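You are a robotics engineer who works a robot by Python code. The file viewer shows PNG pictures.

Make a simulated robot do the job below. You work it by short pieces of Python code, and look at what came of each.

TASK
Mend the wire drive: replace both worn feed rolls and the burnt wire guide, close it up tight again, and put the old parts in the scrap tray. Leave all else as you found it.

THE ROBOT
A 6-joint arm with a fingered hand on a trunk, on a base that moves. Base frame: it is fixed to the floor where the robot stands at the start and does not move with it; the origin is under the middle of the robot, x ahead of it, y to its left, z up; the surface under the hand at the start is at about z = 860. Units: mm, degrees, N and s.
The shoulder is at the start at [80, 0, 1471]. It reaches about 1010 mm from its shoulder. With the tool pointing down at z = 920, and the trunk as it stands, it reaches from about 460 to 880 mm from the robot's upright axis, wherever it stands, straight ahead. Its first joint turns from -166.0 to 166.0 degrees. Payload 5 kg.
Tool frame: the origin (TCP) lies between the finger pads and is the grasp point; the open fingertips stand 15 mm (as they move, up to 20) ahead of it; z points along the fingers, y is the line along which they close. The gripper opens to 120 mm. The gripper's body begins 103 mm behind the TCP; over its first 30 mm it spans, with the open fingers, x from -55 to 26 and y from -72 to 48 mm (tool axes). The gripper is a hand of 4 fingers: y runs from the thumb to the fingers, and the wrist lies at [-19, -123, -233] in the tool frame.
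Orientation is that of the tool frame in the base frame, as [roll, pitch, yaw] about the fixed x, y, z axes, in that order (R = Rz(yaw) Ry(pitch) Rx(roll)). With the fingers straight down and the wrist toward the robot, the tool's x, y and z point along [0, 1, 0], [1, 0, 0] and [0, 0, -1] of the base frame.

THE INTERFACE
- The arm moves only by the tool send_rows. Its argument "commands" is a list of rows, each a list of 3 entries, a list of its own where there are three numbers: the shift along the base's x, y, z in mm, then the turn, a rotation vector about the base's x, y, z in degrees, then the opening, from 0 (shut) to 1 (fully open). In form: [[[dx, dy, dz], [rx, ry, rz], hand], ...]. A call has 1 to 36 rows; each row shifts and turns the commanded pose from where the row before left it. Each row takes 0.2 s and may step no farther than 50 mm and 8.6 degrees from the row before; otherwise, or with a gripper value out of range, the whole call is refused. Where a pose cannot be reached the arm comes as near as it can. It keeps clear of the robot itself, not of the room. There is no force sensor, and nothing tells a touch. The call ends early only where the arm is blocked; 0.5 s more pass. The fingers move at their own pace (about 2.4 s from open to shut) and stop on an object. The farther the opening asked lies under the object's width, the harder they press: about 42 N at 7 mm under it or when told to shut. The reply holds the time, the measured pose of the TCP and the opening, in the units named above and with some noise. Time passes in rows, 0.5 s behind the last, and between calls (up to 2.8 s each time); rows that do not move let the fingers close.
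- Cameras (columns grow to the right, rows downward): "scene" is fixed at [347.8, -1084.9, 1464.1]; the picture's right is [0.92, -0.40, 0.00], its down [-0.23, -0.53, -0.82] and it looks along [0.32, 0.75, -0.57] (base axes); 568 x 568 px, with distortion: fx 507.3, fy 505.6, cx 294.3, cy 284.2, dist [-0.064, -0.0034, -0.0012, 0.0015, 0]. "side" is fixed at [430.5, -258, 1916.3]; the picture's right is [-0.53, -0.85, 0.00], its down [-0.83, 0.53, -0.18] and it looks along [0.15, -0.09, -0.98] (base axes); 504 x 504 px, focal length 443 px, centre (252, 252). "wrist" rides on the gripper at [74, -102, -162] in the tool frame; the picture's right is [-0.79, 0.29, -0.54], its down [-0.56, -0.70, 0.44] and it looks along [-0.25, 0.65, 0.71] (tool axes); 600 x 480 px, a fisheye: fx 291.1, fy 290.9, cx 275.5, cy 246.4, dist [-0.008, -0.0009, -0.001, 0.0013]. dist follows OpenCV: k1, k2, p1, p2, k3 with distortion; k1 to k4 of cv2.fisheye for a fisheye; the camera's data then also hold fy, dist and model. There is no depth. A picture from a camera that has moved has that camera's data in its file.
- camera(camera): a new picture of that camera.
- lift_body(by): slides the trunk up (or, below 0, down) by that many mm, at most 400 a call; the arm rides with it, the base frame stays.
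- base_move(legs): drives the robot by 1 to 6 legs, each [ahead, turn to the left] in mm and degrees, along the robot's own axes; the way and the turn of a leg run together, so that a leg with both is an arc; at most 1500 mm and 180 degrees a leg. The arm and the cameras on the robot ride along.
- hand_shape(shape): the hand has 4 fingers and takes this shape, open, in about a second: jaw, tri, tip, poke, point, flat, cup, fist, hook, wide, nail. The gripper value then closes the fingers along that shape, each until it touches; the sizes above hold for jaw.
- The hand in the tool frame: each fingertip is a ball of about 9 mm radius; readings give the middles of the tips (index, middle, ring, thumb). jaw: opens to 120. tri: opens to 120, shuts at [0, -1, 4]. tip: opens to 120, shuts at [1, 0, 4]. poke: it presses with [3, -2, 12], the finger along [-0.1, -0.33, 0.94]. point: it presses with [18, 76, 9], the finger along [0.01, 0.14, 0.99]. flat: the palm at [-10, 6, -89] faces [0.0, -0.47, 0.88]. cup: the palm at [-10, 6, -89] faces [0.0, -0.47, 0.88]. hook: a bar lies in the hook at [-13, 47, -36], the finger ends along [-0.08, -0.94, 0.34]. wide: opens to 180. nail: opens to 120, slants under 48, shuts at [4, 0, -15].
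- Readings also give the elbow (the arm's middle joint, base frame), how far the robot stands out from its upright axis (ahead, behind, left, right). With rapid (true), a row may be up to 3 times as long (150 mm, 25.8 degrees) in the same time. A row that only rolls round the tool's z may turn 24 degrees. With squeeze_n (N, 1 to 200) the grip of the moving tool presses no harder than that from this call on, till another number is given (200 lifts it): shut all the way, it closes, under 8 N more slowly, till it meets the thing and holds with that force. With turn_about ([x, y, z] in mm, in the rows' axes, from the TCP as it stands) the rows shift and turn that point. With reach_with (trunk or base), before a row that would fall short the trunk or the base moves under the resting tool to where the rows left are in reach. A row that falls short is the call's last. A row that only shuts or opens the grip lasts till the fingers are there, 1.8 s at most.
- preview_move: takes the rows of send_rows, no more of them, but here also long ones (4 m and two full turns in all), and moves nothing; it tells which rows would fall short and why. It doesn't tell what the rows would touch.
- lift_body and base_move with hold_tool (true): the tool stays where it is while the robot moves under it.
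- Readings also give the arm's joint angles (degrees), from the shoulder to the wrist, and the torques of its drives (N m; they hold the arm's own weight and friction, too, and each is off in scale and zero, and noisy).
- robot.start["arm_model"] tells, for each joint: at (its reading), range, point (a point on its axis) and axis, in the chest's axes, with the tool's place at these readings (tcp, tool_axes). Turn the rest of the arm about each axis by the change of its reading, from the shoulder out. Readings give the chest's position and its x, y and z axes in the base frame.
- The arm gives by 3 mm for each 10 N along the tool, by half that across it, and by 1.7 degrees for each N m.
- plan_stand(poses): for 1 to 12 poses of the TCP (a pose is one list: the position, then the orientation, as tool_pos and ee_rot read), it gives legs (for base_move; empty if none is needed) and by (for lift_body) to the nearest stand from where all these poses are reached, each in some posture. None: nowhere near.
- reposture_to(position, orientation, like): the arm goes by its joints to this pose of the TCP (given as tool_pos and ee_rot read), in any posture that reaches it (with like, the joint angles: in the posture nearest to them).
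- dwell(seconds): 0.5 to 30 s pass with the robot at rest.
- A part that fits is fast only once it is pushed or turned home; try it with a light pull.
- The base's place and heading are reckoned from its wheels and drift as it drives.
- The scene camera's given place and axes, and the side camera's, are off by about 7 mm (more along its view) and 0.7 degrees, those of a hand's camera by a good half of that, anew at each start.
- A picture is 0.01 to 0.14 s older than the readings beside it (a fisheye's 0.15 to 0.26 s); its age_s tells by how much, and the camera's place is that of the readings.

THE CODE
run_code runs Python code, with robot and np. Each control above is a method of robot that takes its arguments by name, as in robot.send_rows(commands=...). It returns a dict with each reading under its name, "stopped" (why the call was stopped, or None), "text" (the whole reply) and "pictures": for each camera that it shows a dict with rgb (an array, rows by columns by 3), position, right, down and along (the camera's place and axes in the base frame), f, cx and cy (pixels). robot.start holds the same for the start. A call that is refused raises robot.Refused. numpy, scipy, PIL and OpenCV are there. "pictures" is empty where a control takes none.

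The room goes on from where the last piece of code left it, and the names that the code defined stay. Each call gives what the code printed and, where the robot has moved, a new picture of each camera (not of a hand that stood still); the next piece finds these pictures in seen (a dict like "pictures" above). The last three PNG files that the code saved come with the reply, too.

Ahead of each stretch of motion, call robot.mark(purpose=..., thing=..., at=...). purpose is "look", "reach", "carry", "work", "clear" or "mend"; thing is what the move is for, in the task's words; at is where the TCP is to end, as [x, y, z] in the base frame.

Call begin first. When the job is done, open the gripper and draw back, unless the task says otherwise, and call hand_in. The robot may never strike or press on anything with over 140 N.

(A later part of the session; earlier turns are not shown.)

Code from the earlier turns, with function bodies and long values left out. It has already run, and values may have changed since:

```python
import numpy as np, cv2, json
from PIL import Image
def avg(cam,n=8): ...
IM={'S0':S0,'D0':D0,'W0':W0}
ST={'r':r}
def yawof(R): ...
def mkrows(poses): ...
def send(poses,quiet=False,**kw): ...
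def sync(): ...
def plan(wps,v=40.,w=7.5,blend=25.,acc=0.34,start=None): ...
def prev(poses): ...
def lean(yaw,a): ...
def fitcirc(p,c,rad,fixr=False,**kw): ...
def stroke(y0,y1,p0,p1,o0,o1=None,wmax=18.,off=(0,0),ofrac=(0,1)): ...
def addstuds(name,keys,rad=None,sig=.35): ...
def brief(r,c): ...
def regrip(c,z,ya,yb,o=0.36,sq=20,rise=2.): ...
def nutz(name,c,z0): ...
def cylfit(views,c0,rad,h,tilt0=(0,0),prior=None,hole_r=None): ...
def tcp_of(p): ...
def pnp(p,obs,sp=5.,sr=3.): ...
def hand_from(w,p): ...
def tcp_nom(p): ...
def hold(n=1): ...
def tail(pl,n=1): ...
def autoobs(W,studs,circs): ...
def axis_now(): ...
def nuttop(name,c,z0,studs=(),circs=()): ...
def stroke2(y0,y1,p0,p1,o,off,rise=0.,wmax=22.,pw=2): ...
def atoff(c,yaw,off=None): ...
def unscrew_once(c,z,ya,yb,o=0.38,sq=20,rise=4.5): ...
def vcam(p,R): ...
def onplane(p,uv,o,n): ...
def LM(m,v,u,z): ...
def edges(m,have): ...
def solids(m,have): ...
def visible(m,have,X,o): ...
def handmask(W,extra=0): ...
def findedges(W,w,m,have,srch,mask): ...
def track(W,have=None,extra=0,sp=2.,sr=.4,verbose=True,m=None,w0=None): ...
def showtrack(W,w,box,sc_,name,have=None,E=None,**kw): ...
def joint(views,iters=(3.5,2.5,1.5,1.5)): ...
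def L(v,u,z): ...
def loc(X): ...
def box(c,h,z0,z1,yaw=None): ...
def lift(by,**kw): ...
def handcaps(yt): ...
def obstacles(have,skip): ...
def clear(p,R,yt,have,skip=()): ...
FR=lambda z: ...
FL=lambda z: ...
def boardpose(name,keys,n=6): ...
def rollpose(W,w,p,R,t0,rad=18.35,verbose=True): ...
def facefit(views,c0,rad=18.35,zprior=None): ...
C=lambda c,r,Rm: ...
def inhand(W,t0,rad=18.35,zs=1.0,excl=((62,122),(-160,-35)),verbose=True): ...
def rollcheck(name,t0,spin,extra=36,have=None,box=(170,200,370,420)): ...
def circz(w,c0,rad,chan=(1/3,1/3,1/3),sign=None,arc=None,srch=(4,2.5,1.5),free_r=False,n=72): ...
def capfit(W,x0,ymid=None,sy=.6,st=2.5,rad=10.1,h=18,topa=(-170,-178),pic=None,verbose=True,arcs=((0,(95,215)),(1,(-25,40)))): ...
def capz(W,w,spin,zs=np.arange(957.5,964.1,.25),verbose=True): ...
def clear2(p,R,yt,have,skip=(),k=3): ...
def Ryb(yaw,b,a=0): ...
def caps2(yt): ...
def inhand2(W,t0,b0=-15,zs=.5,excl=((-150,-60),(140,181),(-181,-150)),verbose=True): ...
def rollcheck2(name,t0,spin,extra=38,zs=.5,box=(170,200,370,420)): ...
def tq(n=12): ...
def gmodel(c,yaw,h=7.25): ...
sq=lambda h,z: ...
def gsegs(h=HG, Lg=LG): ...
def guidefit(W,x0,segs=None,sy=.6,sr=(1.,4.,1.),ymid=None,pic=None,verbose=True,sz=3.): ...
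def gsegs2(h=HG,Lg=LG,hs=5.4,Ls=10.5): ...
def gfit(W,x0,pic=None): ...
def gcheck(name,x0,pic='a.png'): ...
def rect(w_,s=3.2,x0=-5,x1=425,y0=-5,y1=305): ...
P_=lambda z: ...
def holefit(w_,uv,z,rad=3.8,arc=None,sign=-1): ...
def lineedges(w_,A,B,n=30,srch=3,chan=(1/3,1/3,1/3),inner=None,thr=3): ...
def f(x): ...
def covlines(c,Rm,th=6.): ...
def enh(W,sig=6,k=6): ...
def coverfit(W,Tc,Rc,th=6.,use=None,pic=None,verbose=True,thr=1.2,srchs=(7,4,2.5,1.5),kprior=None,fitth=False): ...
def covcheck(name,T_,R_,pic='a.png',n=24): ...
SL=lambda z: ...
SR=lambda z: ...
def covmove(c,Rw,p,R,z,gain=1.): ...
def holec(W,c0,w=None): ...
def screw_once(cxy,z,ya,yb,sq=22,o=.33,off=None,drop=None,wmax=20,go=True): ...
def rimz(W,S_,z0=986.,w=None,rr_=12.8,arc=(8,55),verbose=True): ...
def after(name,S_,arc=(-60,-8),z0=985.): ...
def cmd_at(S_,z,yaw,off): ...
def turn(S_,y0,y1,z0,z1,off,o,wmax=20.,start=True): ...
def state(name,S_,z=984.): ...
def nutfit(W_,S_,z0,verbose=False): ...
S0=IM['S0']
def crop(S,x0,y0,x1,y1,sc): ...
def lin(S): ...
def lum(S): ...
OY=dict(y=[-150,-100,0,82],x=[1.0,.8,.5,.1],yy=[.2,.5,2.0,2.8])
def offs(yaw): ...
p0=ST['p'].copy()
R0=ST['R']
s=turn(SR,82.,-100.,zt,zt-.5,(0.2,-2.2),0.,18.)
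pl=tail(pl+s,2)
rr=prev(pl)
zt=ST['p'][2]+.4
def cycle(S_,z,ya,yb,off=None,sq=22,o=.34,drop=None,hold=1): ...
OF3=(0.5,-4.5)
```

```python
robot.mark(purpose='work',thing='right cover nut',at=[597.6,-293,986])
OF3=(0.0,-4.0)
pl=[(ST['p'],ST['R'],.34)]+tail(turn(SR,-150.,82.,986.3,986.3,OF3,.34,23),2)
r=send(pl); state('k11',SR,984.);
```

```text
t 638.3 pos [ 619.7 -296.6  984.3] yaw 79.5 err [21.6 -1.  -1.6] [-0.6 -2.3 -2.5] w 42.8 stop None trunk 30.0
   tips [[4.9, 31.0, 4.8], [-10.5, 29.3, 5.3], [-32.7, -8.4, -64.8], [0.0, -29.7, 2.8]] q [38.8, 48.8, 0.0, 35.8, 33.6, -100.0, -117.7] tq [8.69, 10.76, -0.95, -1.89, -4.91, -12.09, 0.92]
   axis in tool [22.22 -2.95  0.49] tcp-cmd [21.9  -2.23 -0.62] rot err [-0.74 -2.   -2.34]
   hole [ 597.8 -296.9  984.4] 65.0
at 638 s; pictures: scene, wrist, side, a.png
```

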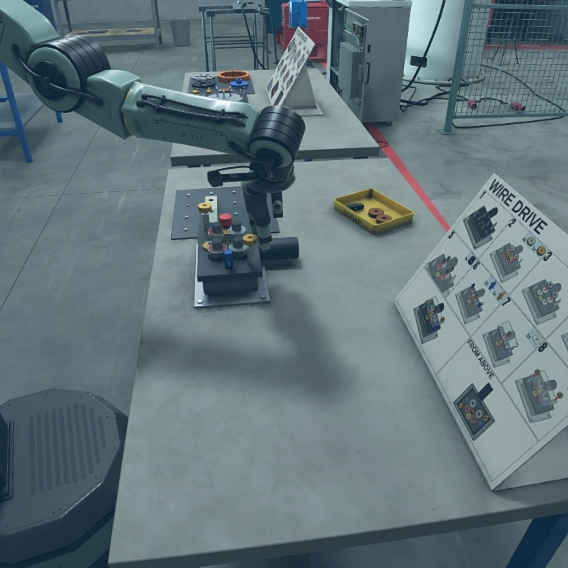

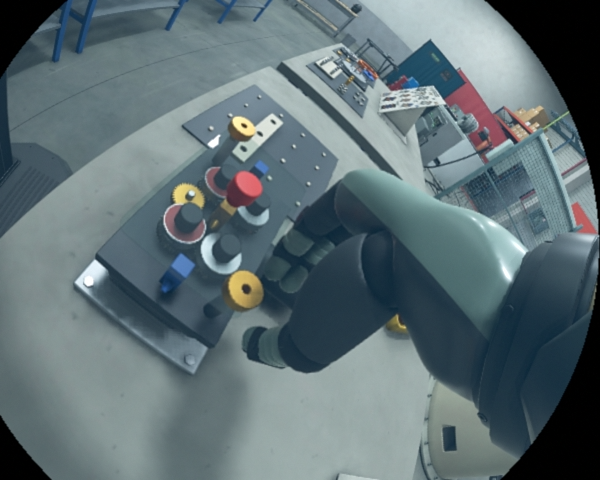

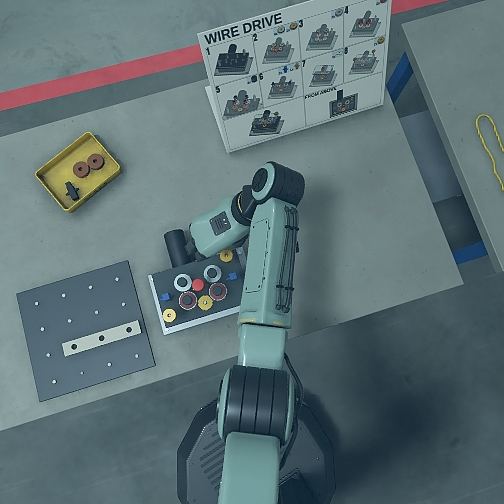

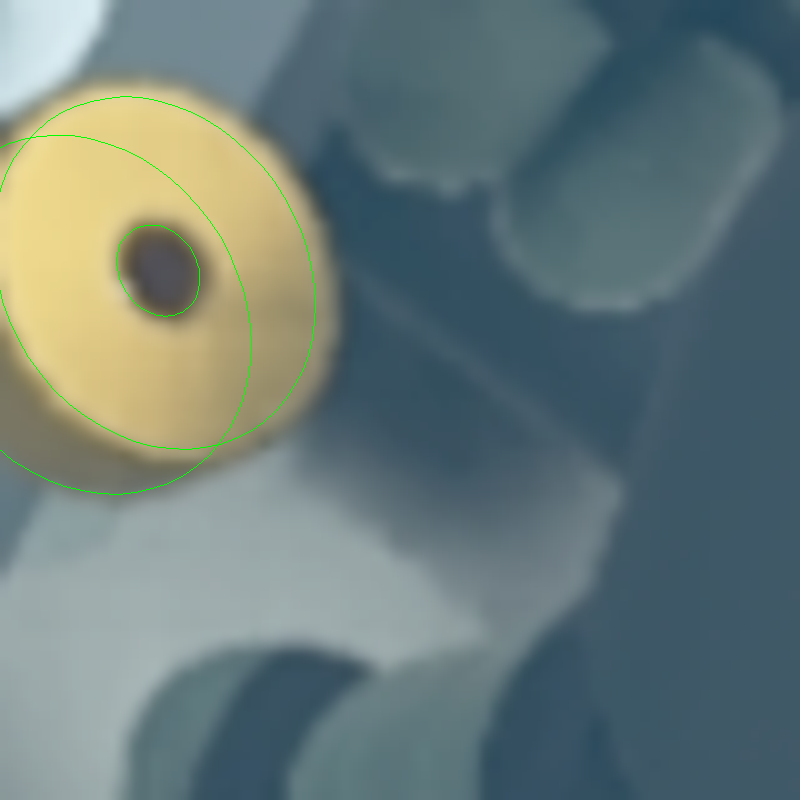

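```python
robot.mark(purpose='mend',thing='right cover nut',at=[620,-296,990])
p0=ST['p'].copy(); R0=ST['R']
pl=[(p0+[10,-1,0],R0,.34),(p0+[19,-2,0],R0,.34),(p0+[21,-2,1.5],R0,.34),(p0+[21,-2,4.5],R0,.34),(p0+[21,-2,4.5],R0,.34)]
r=send(pl); state('k12',SR,984.);
```

```text
t 640.0 pos [ 617.9 -294.1  989.5] yaw 82.4 err [-1.2  3.5 -0.9] [0.2 0.1 0.4] w 41.2 stop None trunk 30.0
   tips [[11.8, 29.1, 4.9], [-10.5, 29.3, 5.3], [-32.7, -8.4, -64.8], [0.0, -29.7, 2.8]] q [37.8, 58.2, 0.0, 16.4, 31.6, -94.6, -123.2] tq [-0.36, 32.86, -1.26, 8.59, 1.12, -0.93, -0.02]
   axis in tool [21.42 -4.11  6.43] tcp-cmd [0.33 2.06 0.  ] rot err [0.08 0.07 0.38]
   hole [ 597.7 -296.8  984.3] 64.0
at 640 s; pictures: scene, wrist, side, a.png
```

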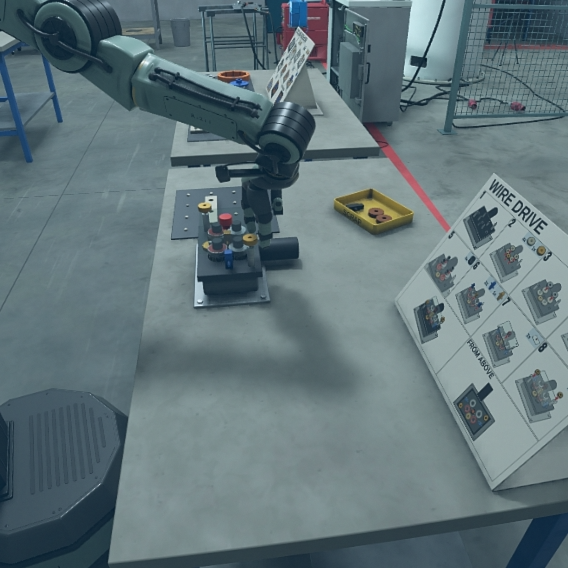

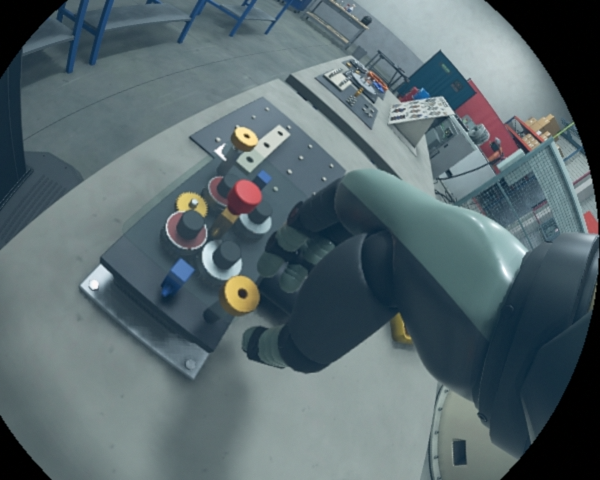

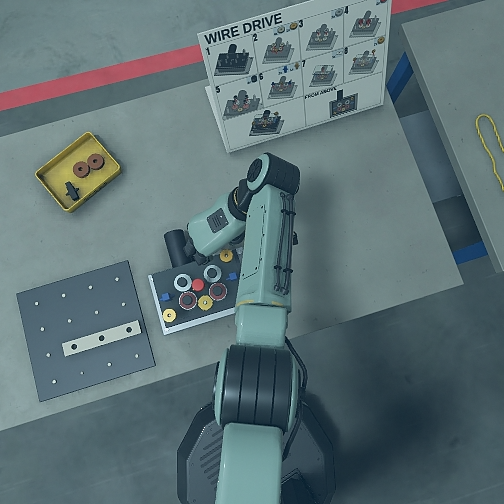

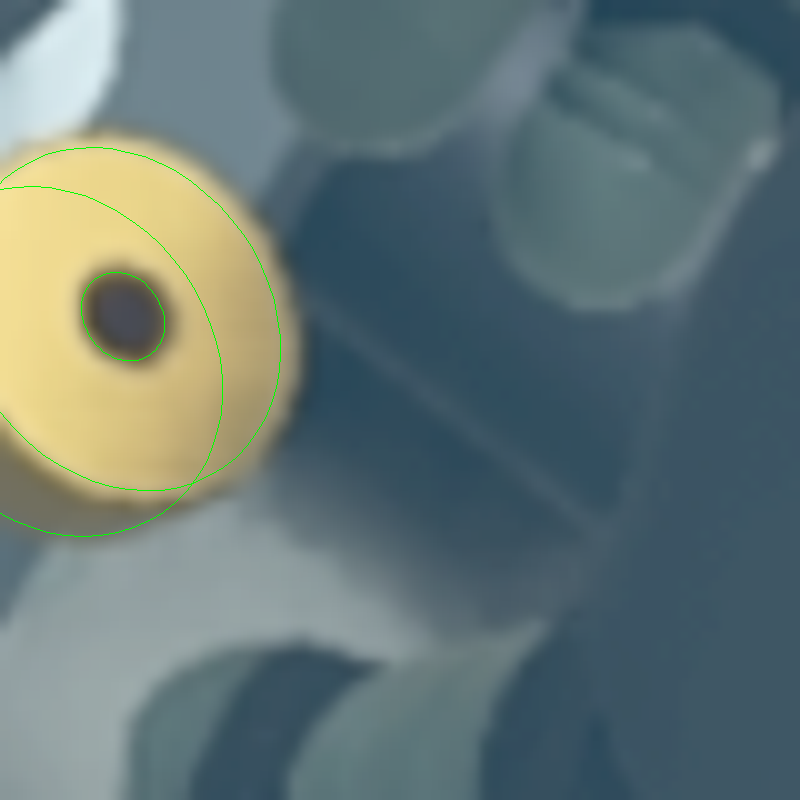

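```python
OF3=(0.2,-4.0)
g=cmd_at(SR,986.7,68.,OF3)
pl=plan([(g+[0,0,3.5],68.,.34),(g,68.,.34,4)],v=10,w=5,blend=3)
r=send(tail(pl,2)); state('k13',SR,984.);
```

```text
t 641.8 pos [ 598.4 -294.2  984.5] yaw 68.1 err [-0.7  1.6 -1.8] [ 0.1 -0.1  0.1] w 41.6 stop None trunk 30.0
   tips [[12.1, 30.2, 5.0], [-10.5, 29.3, 5.3], [-32.7, -8.4, -64.8], [0.0, -29.7, 2.8]] q [40.2, 42.3, 0.0, 47.9, 35.6, -100.9, -104.8] tq [-0.18, 28.84, -1.23, 9.22, 1.39, -0.52, -0.1]
   axis in tool [ 1.7  -3.28  2.25] tcp-cmd [ 1.29  1.44 -0.06] rot err [-0.11  0.15  0.14]
   hole [ 597.6 -296.8  985. ] 69.0
at 642 s; pictures: scene, wrist, side, a.png
```

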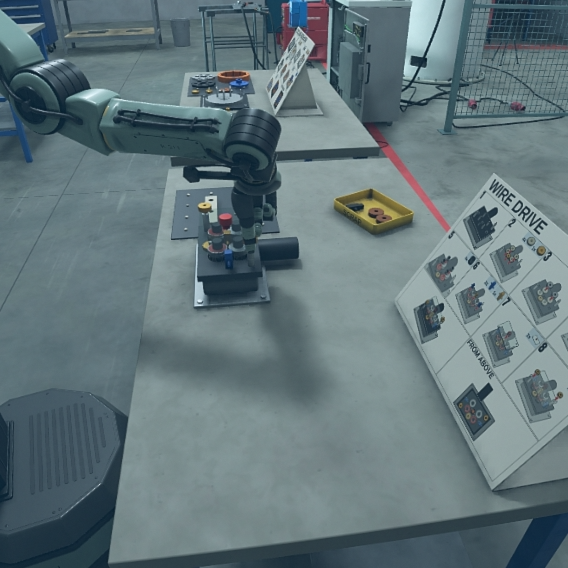

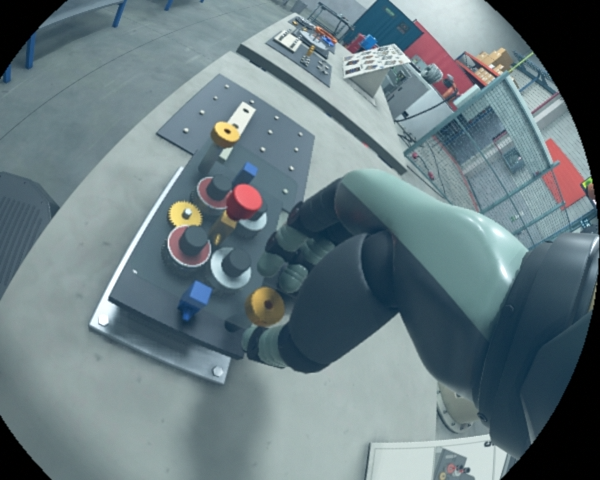

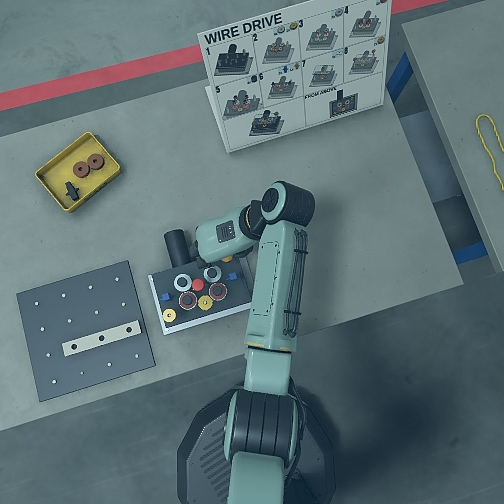

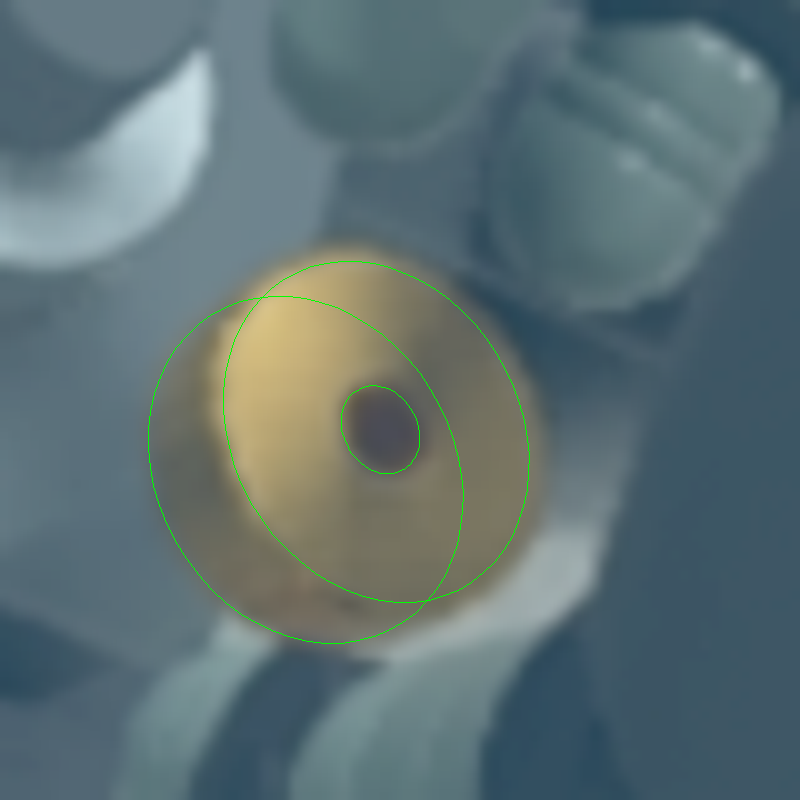

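```python
robot.mark(purpose='work',thing='right cover nut',at=[594,-299,986.5])
OY=dict(y=[-150,-100,0,68],x=[0.3,.8,.9,1.2],yy=[.3,.5,1.2,1.6])
OF3=(0.4,-4.0)
g=cmd_at(SR,986.9,68.,OF3); print(g-ST['p'])
pl=[(g,ST['R'],.30),(g,ST['R'],0.)]+turn(SR,68.,-150.,986.9,986.5,OF3,0.,19,start=False)
r=send(tail(pl,1),squeeze_n=22); state('k14',SR,983.7);
```

```text
[-0.84627055  0.98849332  0.2       ]
t 646.3 pos [ 593.9 -295.5  985.2] yaw -149.8 err [ 0.3  3.2 -0.9] [ 0.1 -0.1  0.2] w 19.9 stop None trunk 30.0
   tips [[11.0, 16.9, 4.3], [-12.0, 14.8, 3.0], [-32.9, -5.2, -78.0], [0.2, -19.5, 2.8]] q [19.5, 43.4, 0.0, 46.0, -29.6, -112.3, 124.6] tq [2.29, 27.56, -1.22, 7.78, -1.94, -1.55, 0.03]
   axis in tool [ 2.24 -1.13  1.71] tcp-cmd [ 1.85  3.32 -0.7 ] rot err [-0.28 -0.08  0.26]
   hole [ 597.6 -296.7  983.5] 36.0
at 646 s; pictures: scene, wrist, side, a.png
```

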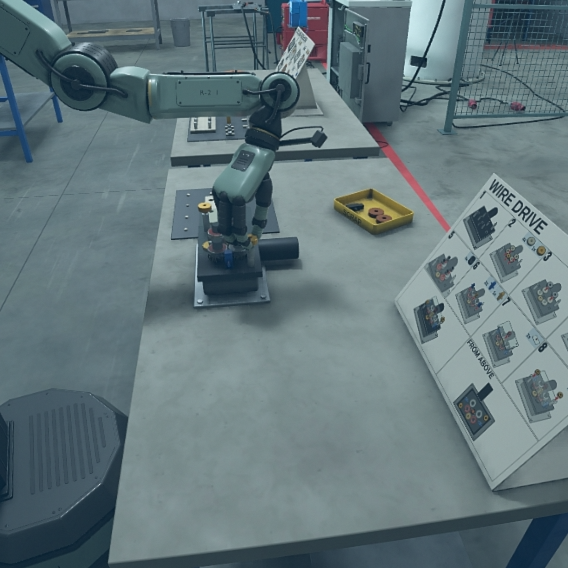

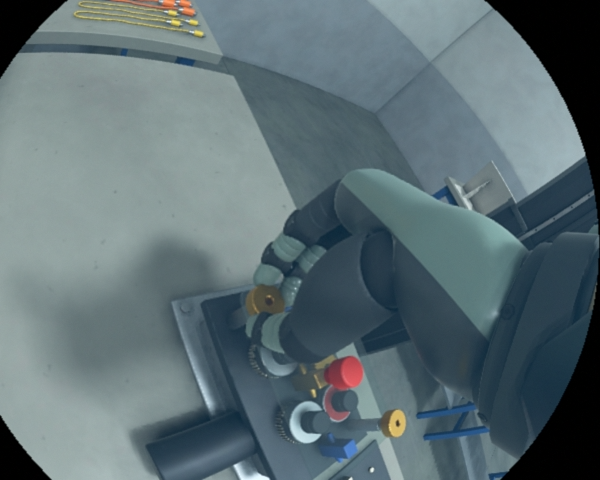

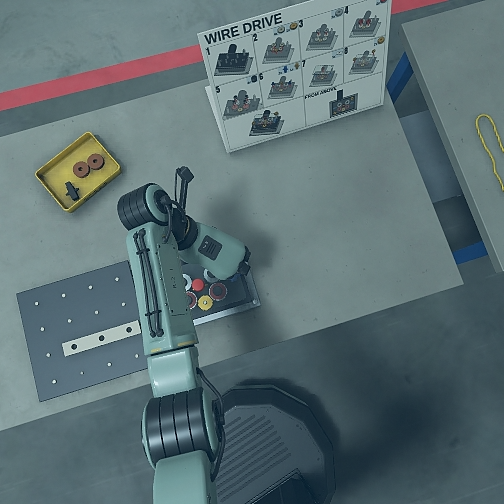

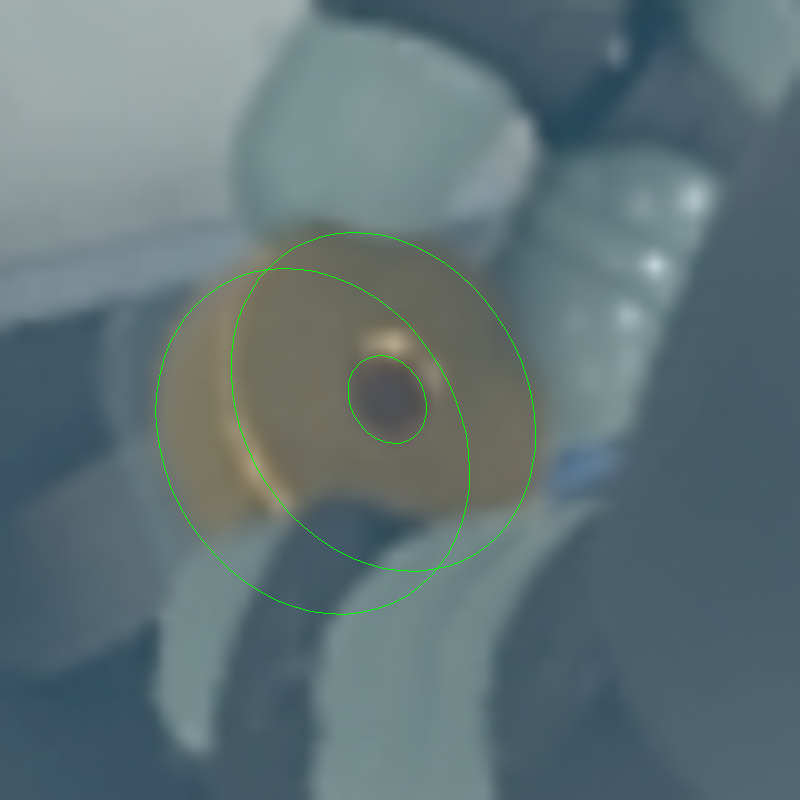

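```python
def back(S_,ya,z,off,o=.34,arch=3.0):
    y0=yawof(ST['R']); wmax=22.
    while True:
        s=turn(S_,y0,ya,z,z,off,o,wmax); n=len(s)
        s=[(p_+[0,0,arch*min(1,(i+1)/3.,(n-1-i)/3.)],R_,o_) for i,(p_,R_,o_) in enumerate(s)]
        P_=np.array([ST['p']]+[x[0] for x in s]); st=np.linalg.norm(np.diff(P_,axis=0),axis=1)
        Y=np.abs(np.diff([y0]+[yawof(x[1]) for x in s]))
        if np.all((st<1.95)|(Y<8.5)) or wmax<8: break
        wmax-=1
    return [(ST['p'],ST['R'],o)]+s
pl=tail(back(SR,25.,986.9,OF3),2); print(len(pl)); rr=prev(pl)
r=send(pl); state('k15',SR,983.5)
S,_=avg('scene',40); IM['S5']=S
print(lum(S0)[233:244,241:259].round(0).astype(int)); print(lum(S)[233:244,241:259].round(0).astype(int))
o=Image.new('RGB',(1600,800)); o.paste(crop(S0,230,220,270,260,20),(0,0)); o.paste(crop(S,230,220,270,260,20),(800,0)); o.save('b.png')
```

```text
13
every row is in reach
fingertips at the last pose, as now bent (base frame): [[610.0, -276.0, 981.0], [618.0, -298.0, 982.0], [609.0, -326.0, 1063.0], [582.0, -302.0, 982.0]]
t 650.6 pos [ 599.3 -292.9  984.1] yaw 25.2 err [-1.1  3.9 -2.4] [-0.  -0.2  0.2] w 40.2 stop None trunk 30.0
   tips [[11.2, 28.6, 3.5], [-11.0, 28.4, 4.8], [-33.7, -7.3, -65.5], [0.1, -31.4, 3.2]] q [41.3, 25.9, 0.0, 76.7, 33.9, -86.4, -63.7] tq [-0.11, 25.17, -1.33, 9.8, 1.57, 0.6, -0.14]
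   axis in tool [-0.29 -3.89  2.27] tcp-cmd [ 0.6   1.94 -0.72] rot err [ 0.11 -0.23  0.33]
   hole [ 597.6 -296.7  983.8] 57.0
[[125 125 103  69  67  68  70  70  74  74  74  73  70  69  69  59  45  42]
 [ 70  67  66  65  79  97 112 115 125 125 120 113 100  95  78  67  74  72]
 [ 64  63  71  99 131 159 163 162 158 155 156 158 154 152 126  90  95  93]
 [ 67  67 113 154 164 162 162 157 138 130 147 157 156 156 158 134 101  94]
 [ 75  77 156 168 162 161 156 106  57  55  96 144 156 154 157 155 109  94]
 [ 78  81 172 169 162 162 161 100  74  81 121 156 157 155 157 146 101  97]
 [ 77  69 118 167 167 165 166 165 167 166 163 160 159 158 151 117  85  77]
 [ 61  59  72 117 148 158 164 167 167 166 162 158 155 145 121  88  86  69]
 [ 53  58  62  66  80  97 120 130 129 130 124 116 107  89  85  87  90  74]
 [ 53  60  66  64  65  68  74  77  77  81  82  82  83  84  85  89  88  78]
 [ 54  56  64  64  67  70  73  75  77  80  82  84  85  86  87  89  86  81]]
[[ 34  79 104  70  69  80  88  90  93  93  93  90  83  61  46  45  46  48]
 [ 36  39  72  75  90 102 122 136 148 148 146 131 119  98  62  46  47  52]
 [ 38  36  80 118 149 163 169 167 166 165 161 154 150 146 118  76  83  91]
 [ 36  46 131 162 167 167 168 158 131 127 136 148 146 146 146 125 120 142]
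 [ 35  66 172 168 163 163 157 102  51  51  84 139 146 143 143 137 122 148]
 [ 38  92 169 167 162 163 163 141  82 102 126 148 145 143 141 124 112 150]
 [ 39  85 141 165 166 165 164 166 165 163 155 150 144 142 109  79  86 106]
 [ 58  71  80 102 145 155 156 161 158 156 151 141 119  99  76  83  83  76]
 [ 69  64  71  59  68  82  93 114 116 111 104  93  82  83  84  87  86  84]
 [ 70  70  75  68  56  55  58  65  71  73  76  79  82  85  86  87  88  90]
 [ 68  70  72  71  57  56  60  67  72  74  78  81  83  85  86  88  90  90]]
at 651 s; pictures: scene, wrist, side, a.png, b.png
```

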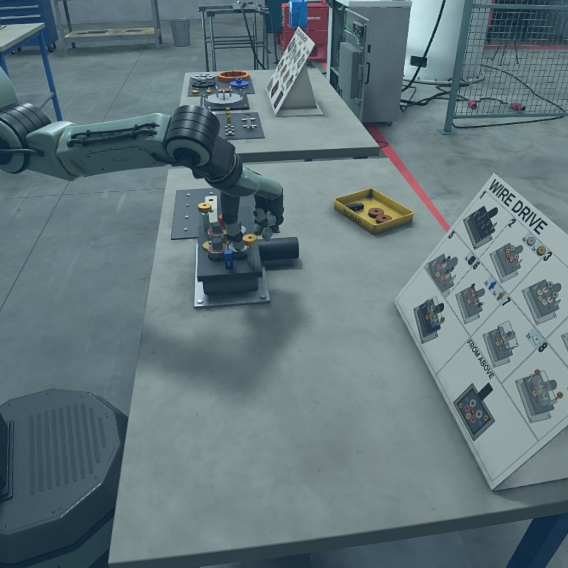

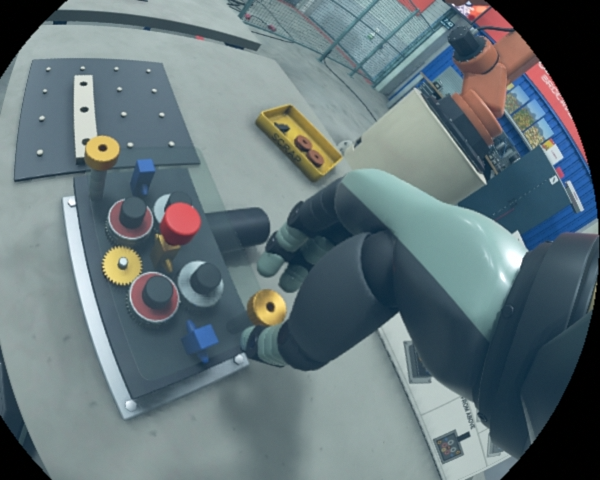

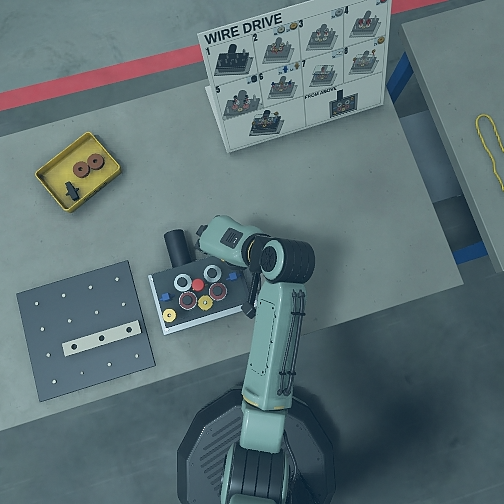

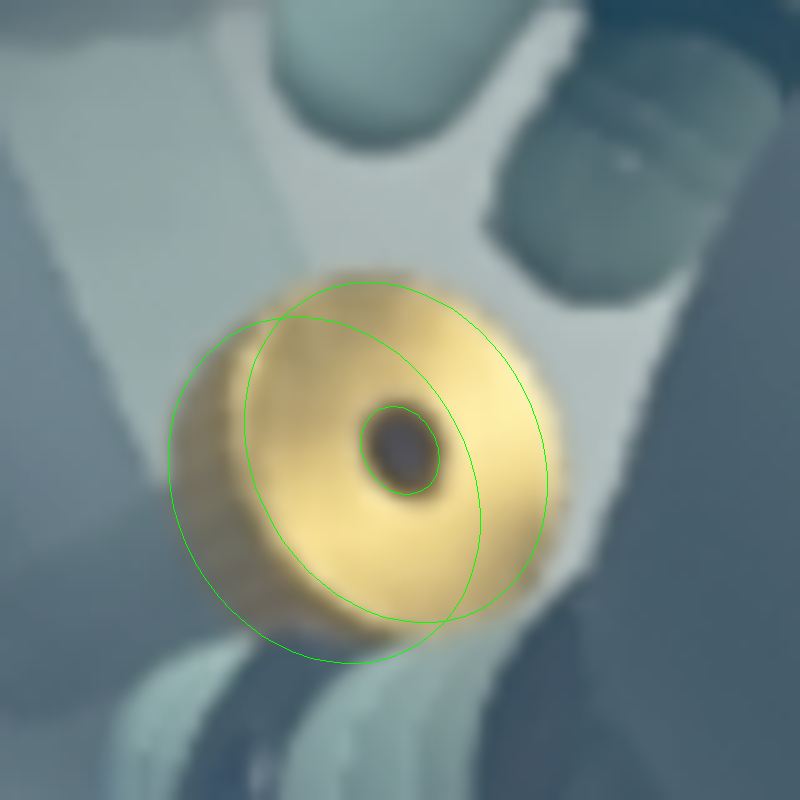

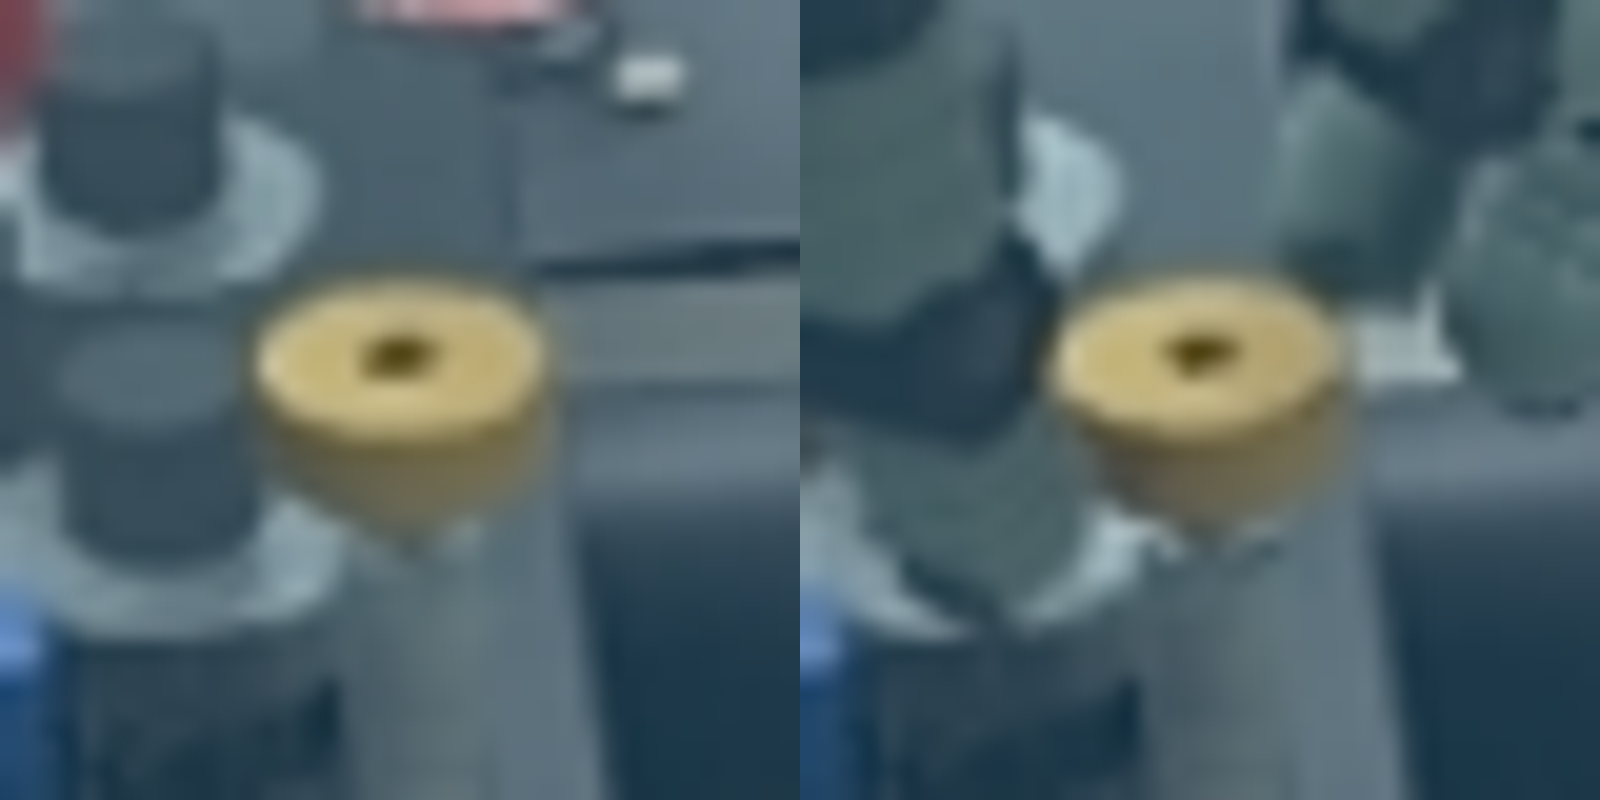

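```python
OF3=(0.6,-4.0)
pl=[(cmd_at(SR,987.0,25.,OF3),ST['R'],.30),(cmd_at(SR,987.0,25.,OF3),ST['R'],0.)]+turn(SR,25.,-75.,987.0,986.7,OF3,0.,16,start=False)
r=send(pl,squeeze_n=25)
if abs(r['fingertips'][3][0])<4.5:
    r=send(turn(SR,-75.,-125.,986.7,986.6,OF3,0.,14))
state('k16',SR,983.);
```

```text
t 653.6 pos [ 596.3 -295.1  984.9] yaw -74.6 err [-0.9  6.3 -1.4] [-0.2 -0.1  0.4] w 25.3 stop None trunk 30.0
   tips [[9.5, 18.4, 3.2], [-12.5, 17.0, 2.2], [-33.0, -4.7, -78.3], [0.0, -20.5, 2.4]] q [21.4, 18.0, 0.0, 88.8, -29.1, -83.4, 50.6] tq [2.35, 25.17, -1.22, 10.88, -2.13, 2.22, 0.02]
t 655.3 pos [ 596.8 -295.   985. ] yaw -124.6 err [ 2.5  5.1 -1.2] [-0.2  0.   0.4] w 25.3 stop None trunk 30.0
   tips [[9.5, 18.4, 3.2], [-12.3, 17.9, 2.3], [-33.0, -4.7, -78.3], [-1.4, -19.8, 2.0]] q [17.7, 33.2, 0.0, 64.3, -37.0, -105.9, 99.1] tq [3.65, 25.82, -1.59, 9.24, -3.12, -1.08, 0.03]
   axis in tool [ 0.49 -0.42  1.52] tcp-cmd [ 2.68  3.26 -1.68] rot err [ 0.32 -0.3   0.18]
   hole [ 597.4 -296.3  983.5] 43.0
at 655 s; pictures: scene, wrist, side, a.png
```

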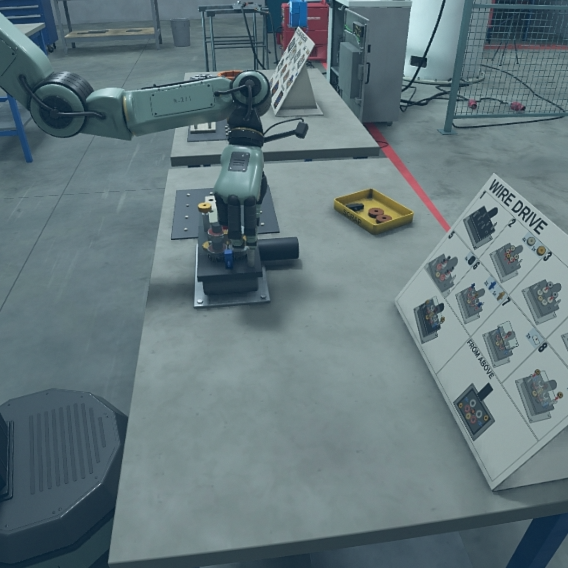

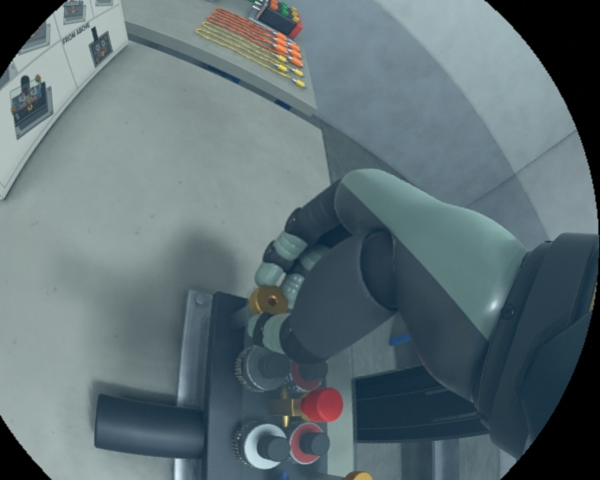

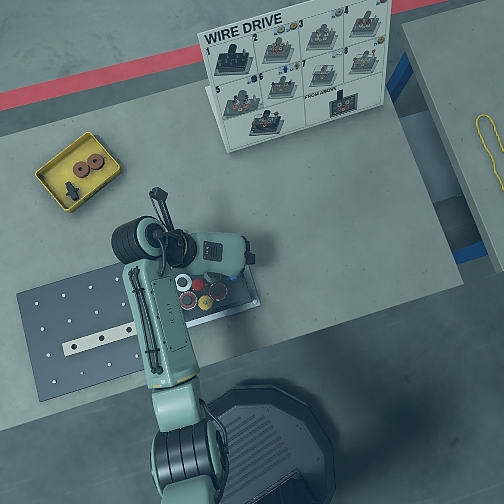

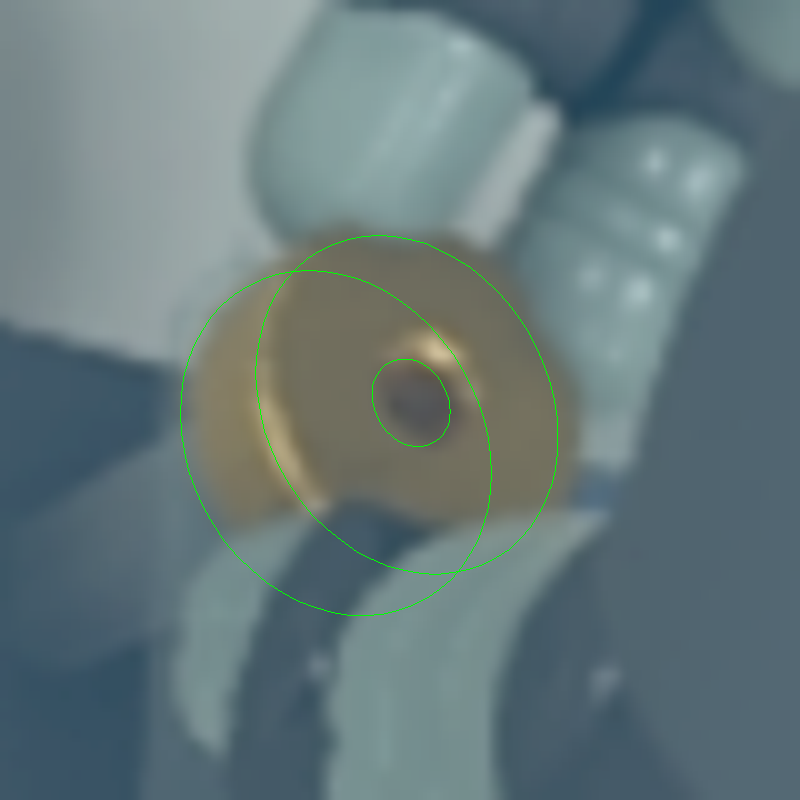

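```python
OF8=(0.6,-3.0)
pl=[(ST['p'],ST['R'],0.)]*2+turn(SR,-125.,-153.,986.6,986.5,OF8,0.,10)
rr=prev(pl)
if 'every row' in rr['text']:
    r=send(pl,squeeze_n=37); state('k17',SR,983.);
```

```text
every row is in reach
fingertips at the last pose, as now bent (base frame): [[582.0, -312.0, 982.0], [572.0, -292.0, 983.0], [583.0, -263.0, 1063.0], [611.0, -285.0, 983.0]]
t 656.9 pos [ 596.8 -295.3  985.4] yaw -152.2 err [ 2.5  2.6 -0.7] [-0.4  0.1  0.8] w 19.6 stop None trunk 30.0
   tips [[11.7, 15.4, 3.2], [-9.7, 18.2, 3.3], [-33.0, -4.7, -78.3], [-0.3, -19.7, 3.3]] q [19.5, 44.9, 0.0, 42.9, -29.0, -112.1, 127.6] tq [1.32, 25.12, -1.21, 7.74, -1.45, -2.7, -0.11]
   axis in tool [ 0.55 -0.5   2.  ] tcp-cmd [ 2.53  1.37 -1.1 ] rot err [-0.52 -0.11  3.22]
   hole [ 597.6 -296.6  983.6] 35.0
at 657 s; pictures: scene, wrist, side, a.png
```

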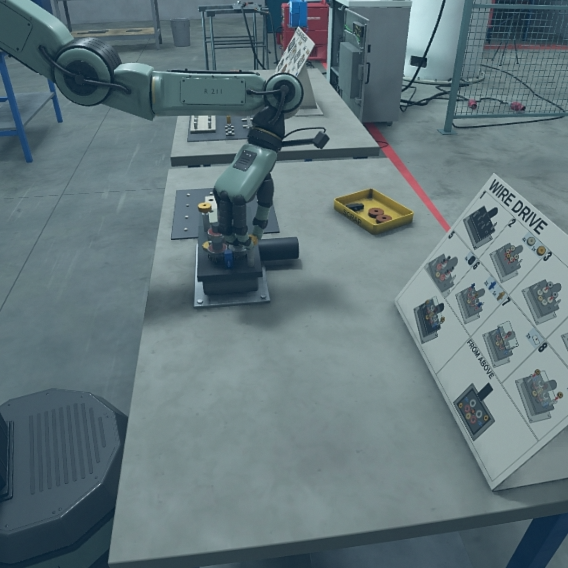

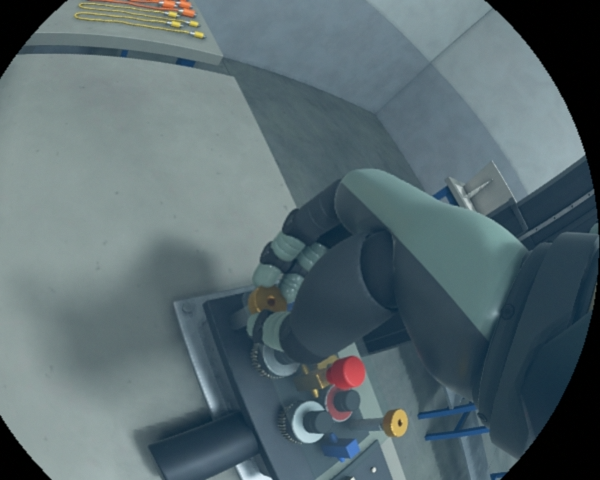

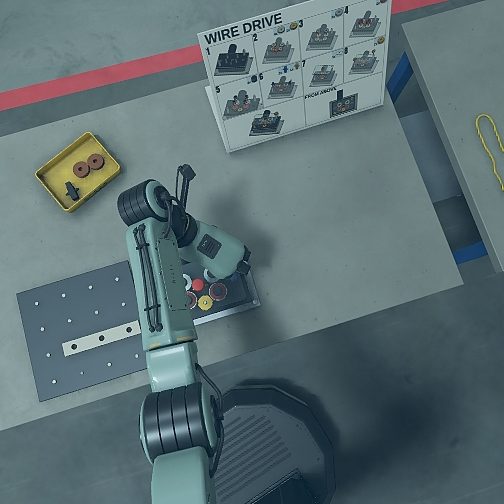

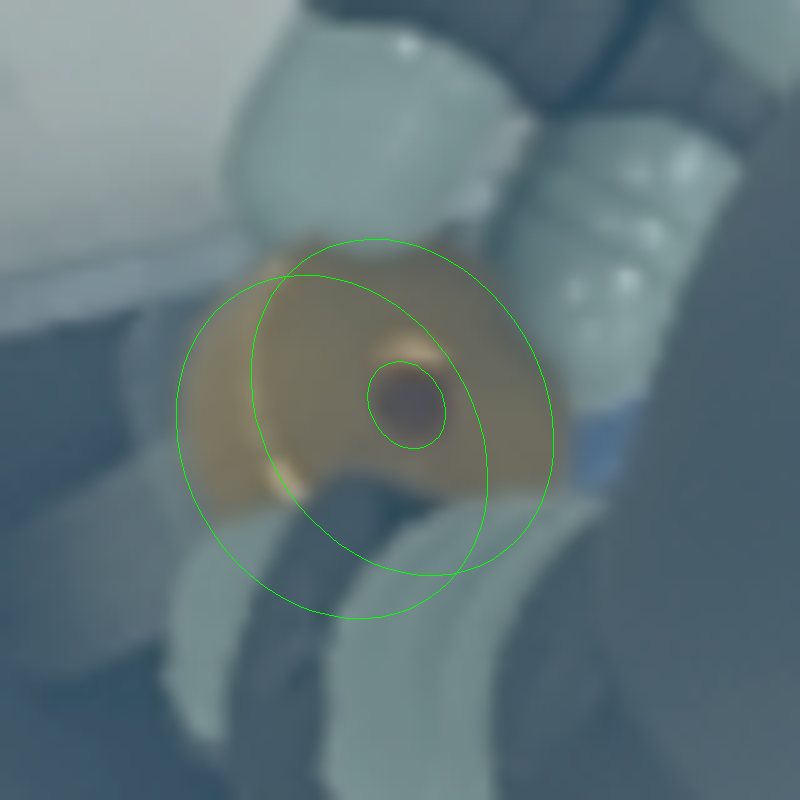

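```python
OF8=(0.7,-2.5)
pl=tail(back(SR,15.,987.1,OF8),2); rr=prev(pl)
r=send(pl); state('k18',SR,983.2)
S,_=avg('scene',40); IM['S6']=S
print(lum(S)[233:244,241:259].round(0).astype(int))
def nutrow(S,y,x,rows=(-1,2),cols=(-2,4)):
    g=lum(S); ys=np.arange(y+rows[0],y+rows[1]); xs=np.arange(x+cols[0],x+cols[1])
    bg=(g[ys][:,[x+cols[0]-1]]*(1-np.linspace(.14,.86,len(xs)))+g[ys][:,[x+cols[1]]]*np.linspace(.14,.86,len(xs)))
    D=np.clip(1-g[ys][:,xs]/bg,0,None); return (D.sum(1)@ys/D.sum()).round(3)
def edgerow(S,y,xs):
    g=lum(S); return np.mean([(g[y,x]-g[y+2,x])/(g[y-2,x]-g[y+2,x]) for x in xs]).round(3)
for nm in('S0','S5','S6'): print(nm,nutrow(IM[nm],237,249),edgerow(IM[nm],241,range(247,253)))
for nm in('S0','S3','S4','S5','S6'): print('L',nm,nutrow(IM[nm],205,204,cols=(-2,3)),edgerow(IM[nm],208,range(201,206)))
```

```text
every row is in reach
fingertips at the last pose, as now bent (base frame): [[611.0, -279.0, 983.0], [619.0, -300.0, 983.0], [602.0, -328.0, 1064.0], [580.0, -300.0, 983.0]]
t 661.0 pos [ 597.4 -294.5  986.8] yaw 15.4 err [-1.8  3.6  0.1] [ 0.  -0.   0.4] w 40.3 stop None trunk 30.0
   tips [[10.7, 29.5, 5.4], [-11.3, 28.8, 3.2], [-32.6, -7.7, -64.9], [0.4, -31.6, 4.3]] q [40.6, 22.9, 0.0, 81.6, 30.2, -82.8, -53.8] tq [0.04, 24.42, -1.29, 10.71, 1.31, 0.73, 0.0]
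   axis in tool [-0.67 -1.77  2.92] tcp-cmd [-0.11  2.43 -0.57] rot err [ 0.07 -0.08  0.48]
   hole [ 597.6 -296.7  983.1] 53.0
[[121 114 102  69  68  79  84  87  91  90  86  88  85  87  87  60  57  55]
 [ 70  66  67  66  77  99 110 126 139 136 124 122 110 106  92  57  44  45]
 [ 65  63  73 102 131 162 171 170 170 168 166 162 156 153 129  89  56  44]
 [ 68  66 118 160 170 169 170 156 140 135 158 161 158 157 158 138 104  81]
 [ 78  81 161 171 167 165 160  92  55  56  99 147 157 156 157 154 130 135]
 [ 82  86 167 171 166 166 165  97  76  83 123 158 157 157 159 149 117 147]
 [ 81  71 141 170 169 167 169 168 171 168 164 160 159 160 156 110  84 103]
 [ 64  52  71 114 150 160 168 168 167 165 160 154 153 143 105  78  74  75]
 [ 77  53  48  50  73  95 121 126 125 126 119 109 105  87  81  80  82  83]
 [ 80  61  52  46  50  58  64  67  68  73  76  77  79  80  84  83  85  90]
 [ 75  66  54  49  53  60  62  67  68  73  76  78  80  83  85  85  88  90]]
S0 237.303 0.537
S5 237.16 0.368
S6 237.296 0.519
L S0 204.733 0.248
L S3 204.719 0.317
L S4 204.726 0.308
L S5 204.74 0.319
L S6 204.722 0.28
at 661 s; pictures: scene, wrist, side, a.png
```

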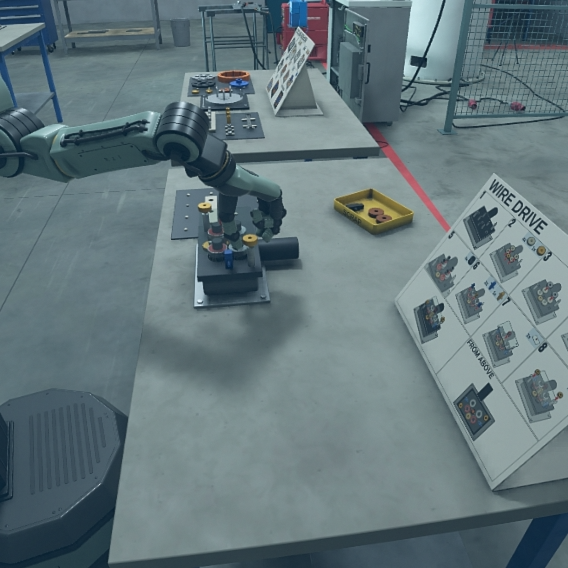

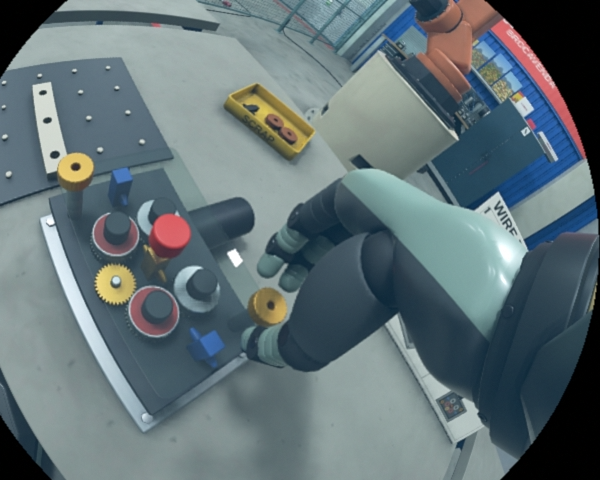

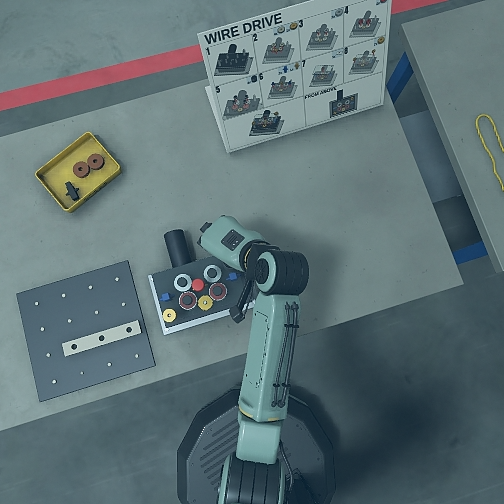

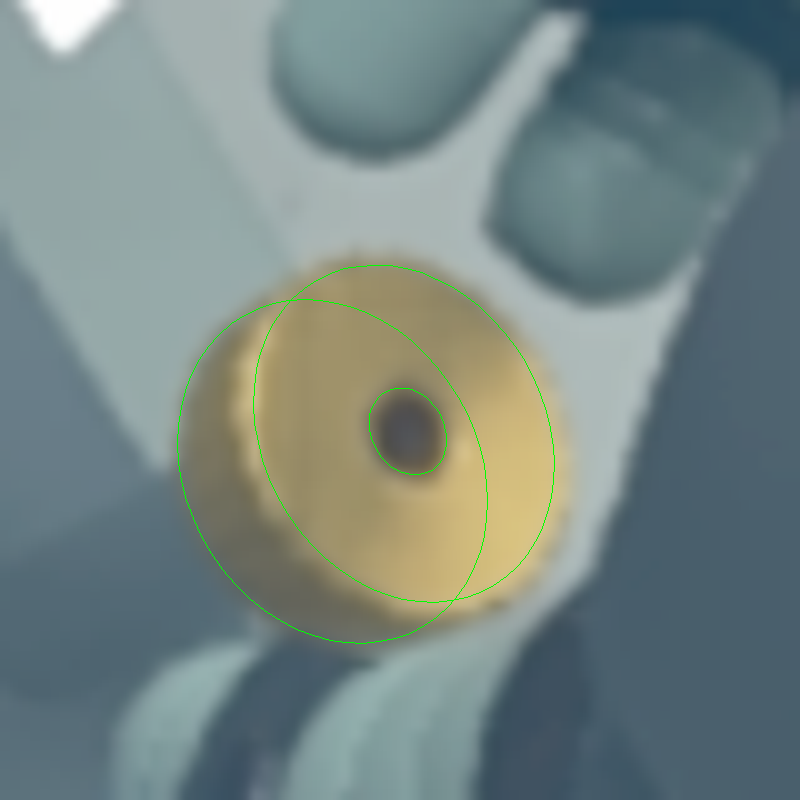

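```python
OF9=(1.5,-2.8)
g=cmd_at(SR,987.0,15.,OF9)
pl=[(g,ST['R'],.30),(g,ST['R'],0.),(g,ST['R'],0.)]+turn(SR,15.,-22.,987.0,986.9,OF9,0.,12,start=False)
r=send(pl,squeeze_n=37); state('k19',SR,983.2);
```

```text
t 664.3 pos [ 596.6 -300.   985.2] yaw -22.1 err [-2.1  0.2 -1.3] [-0.1 -0.4 -0.1] w 9.6 stop None trunk 30.0
   tips [[16.6, 12.5, 5.4], [-13.8, 6.0, 1.9], [-32.9, -5.3, -78.0], [-3.8, -19.5, 1.6]] q [34.5, 15.1, 0.0, 93.2, 7.9, -71.8, -12.5] tq [-3.16, 23.79, -0.95, 12.33, 1.62, 2.36, 0.13]
   axis in tool [ 3.43 -1.28  2.22] tcp-cmd [-1.25 -0.18 -1.09] rot err [ 0.15 -0.37  0.34]
   hole [ 597.9 -296.5  982.1] 47.0
at 664 s; pictures: scene, wrist, side, a.png
```

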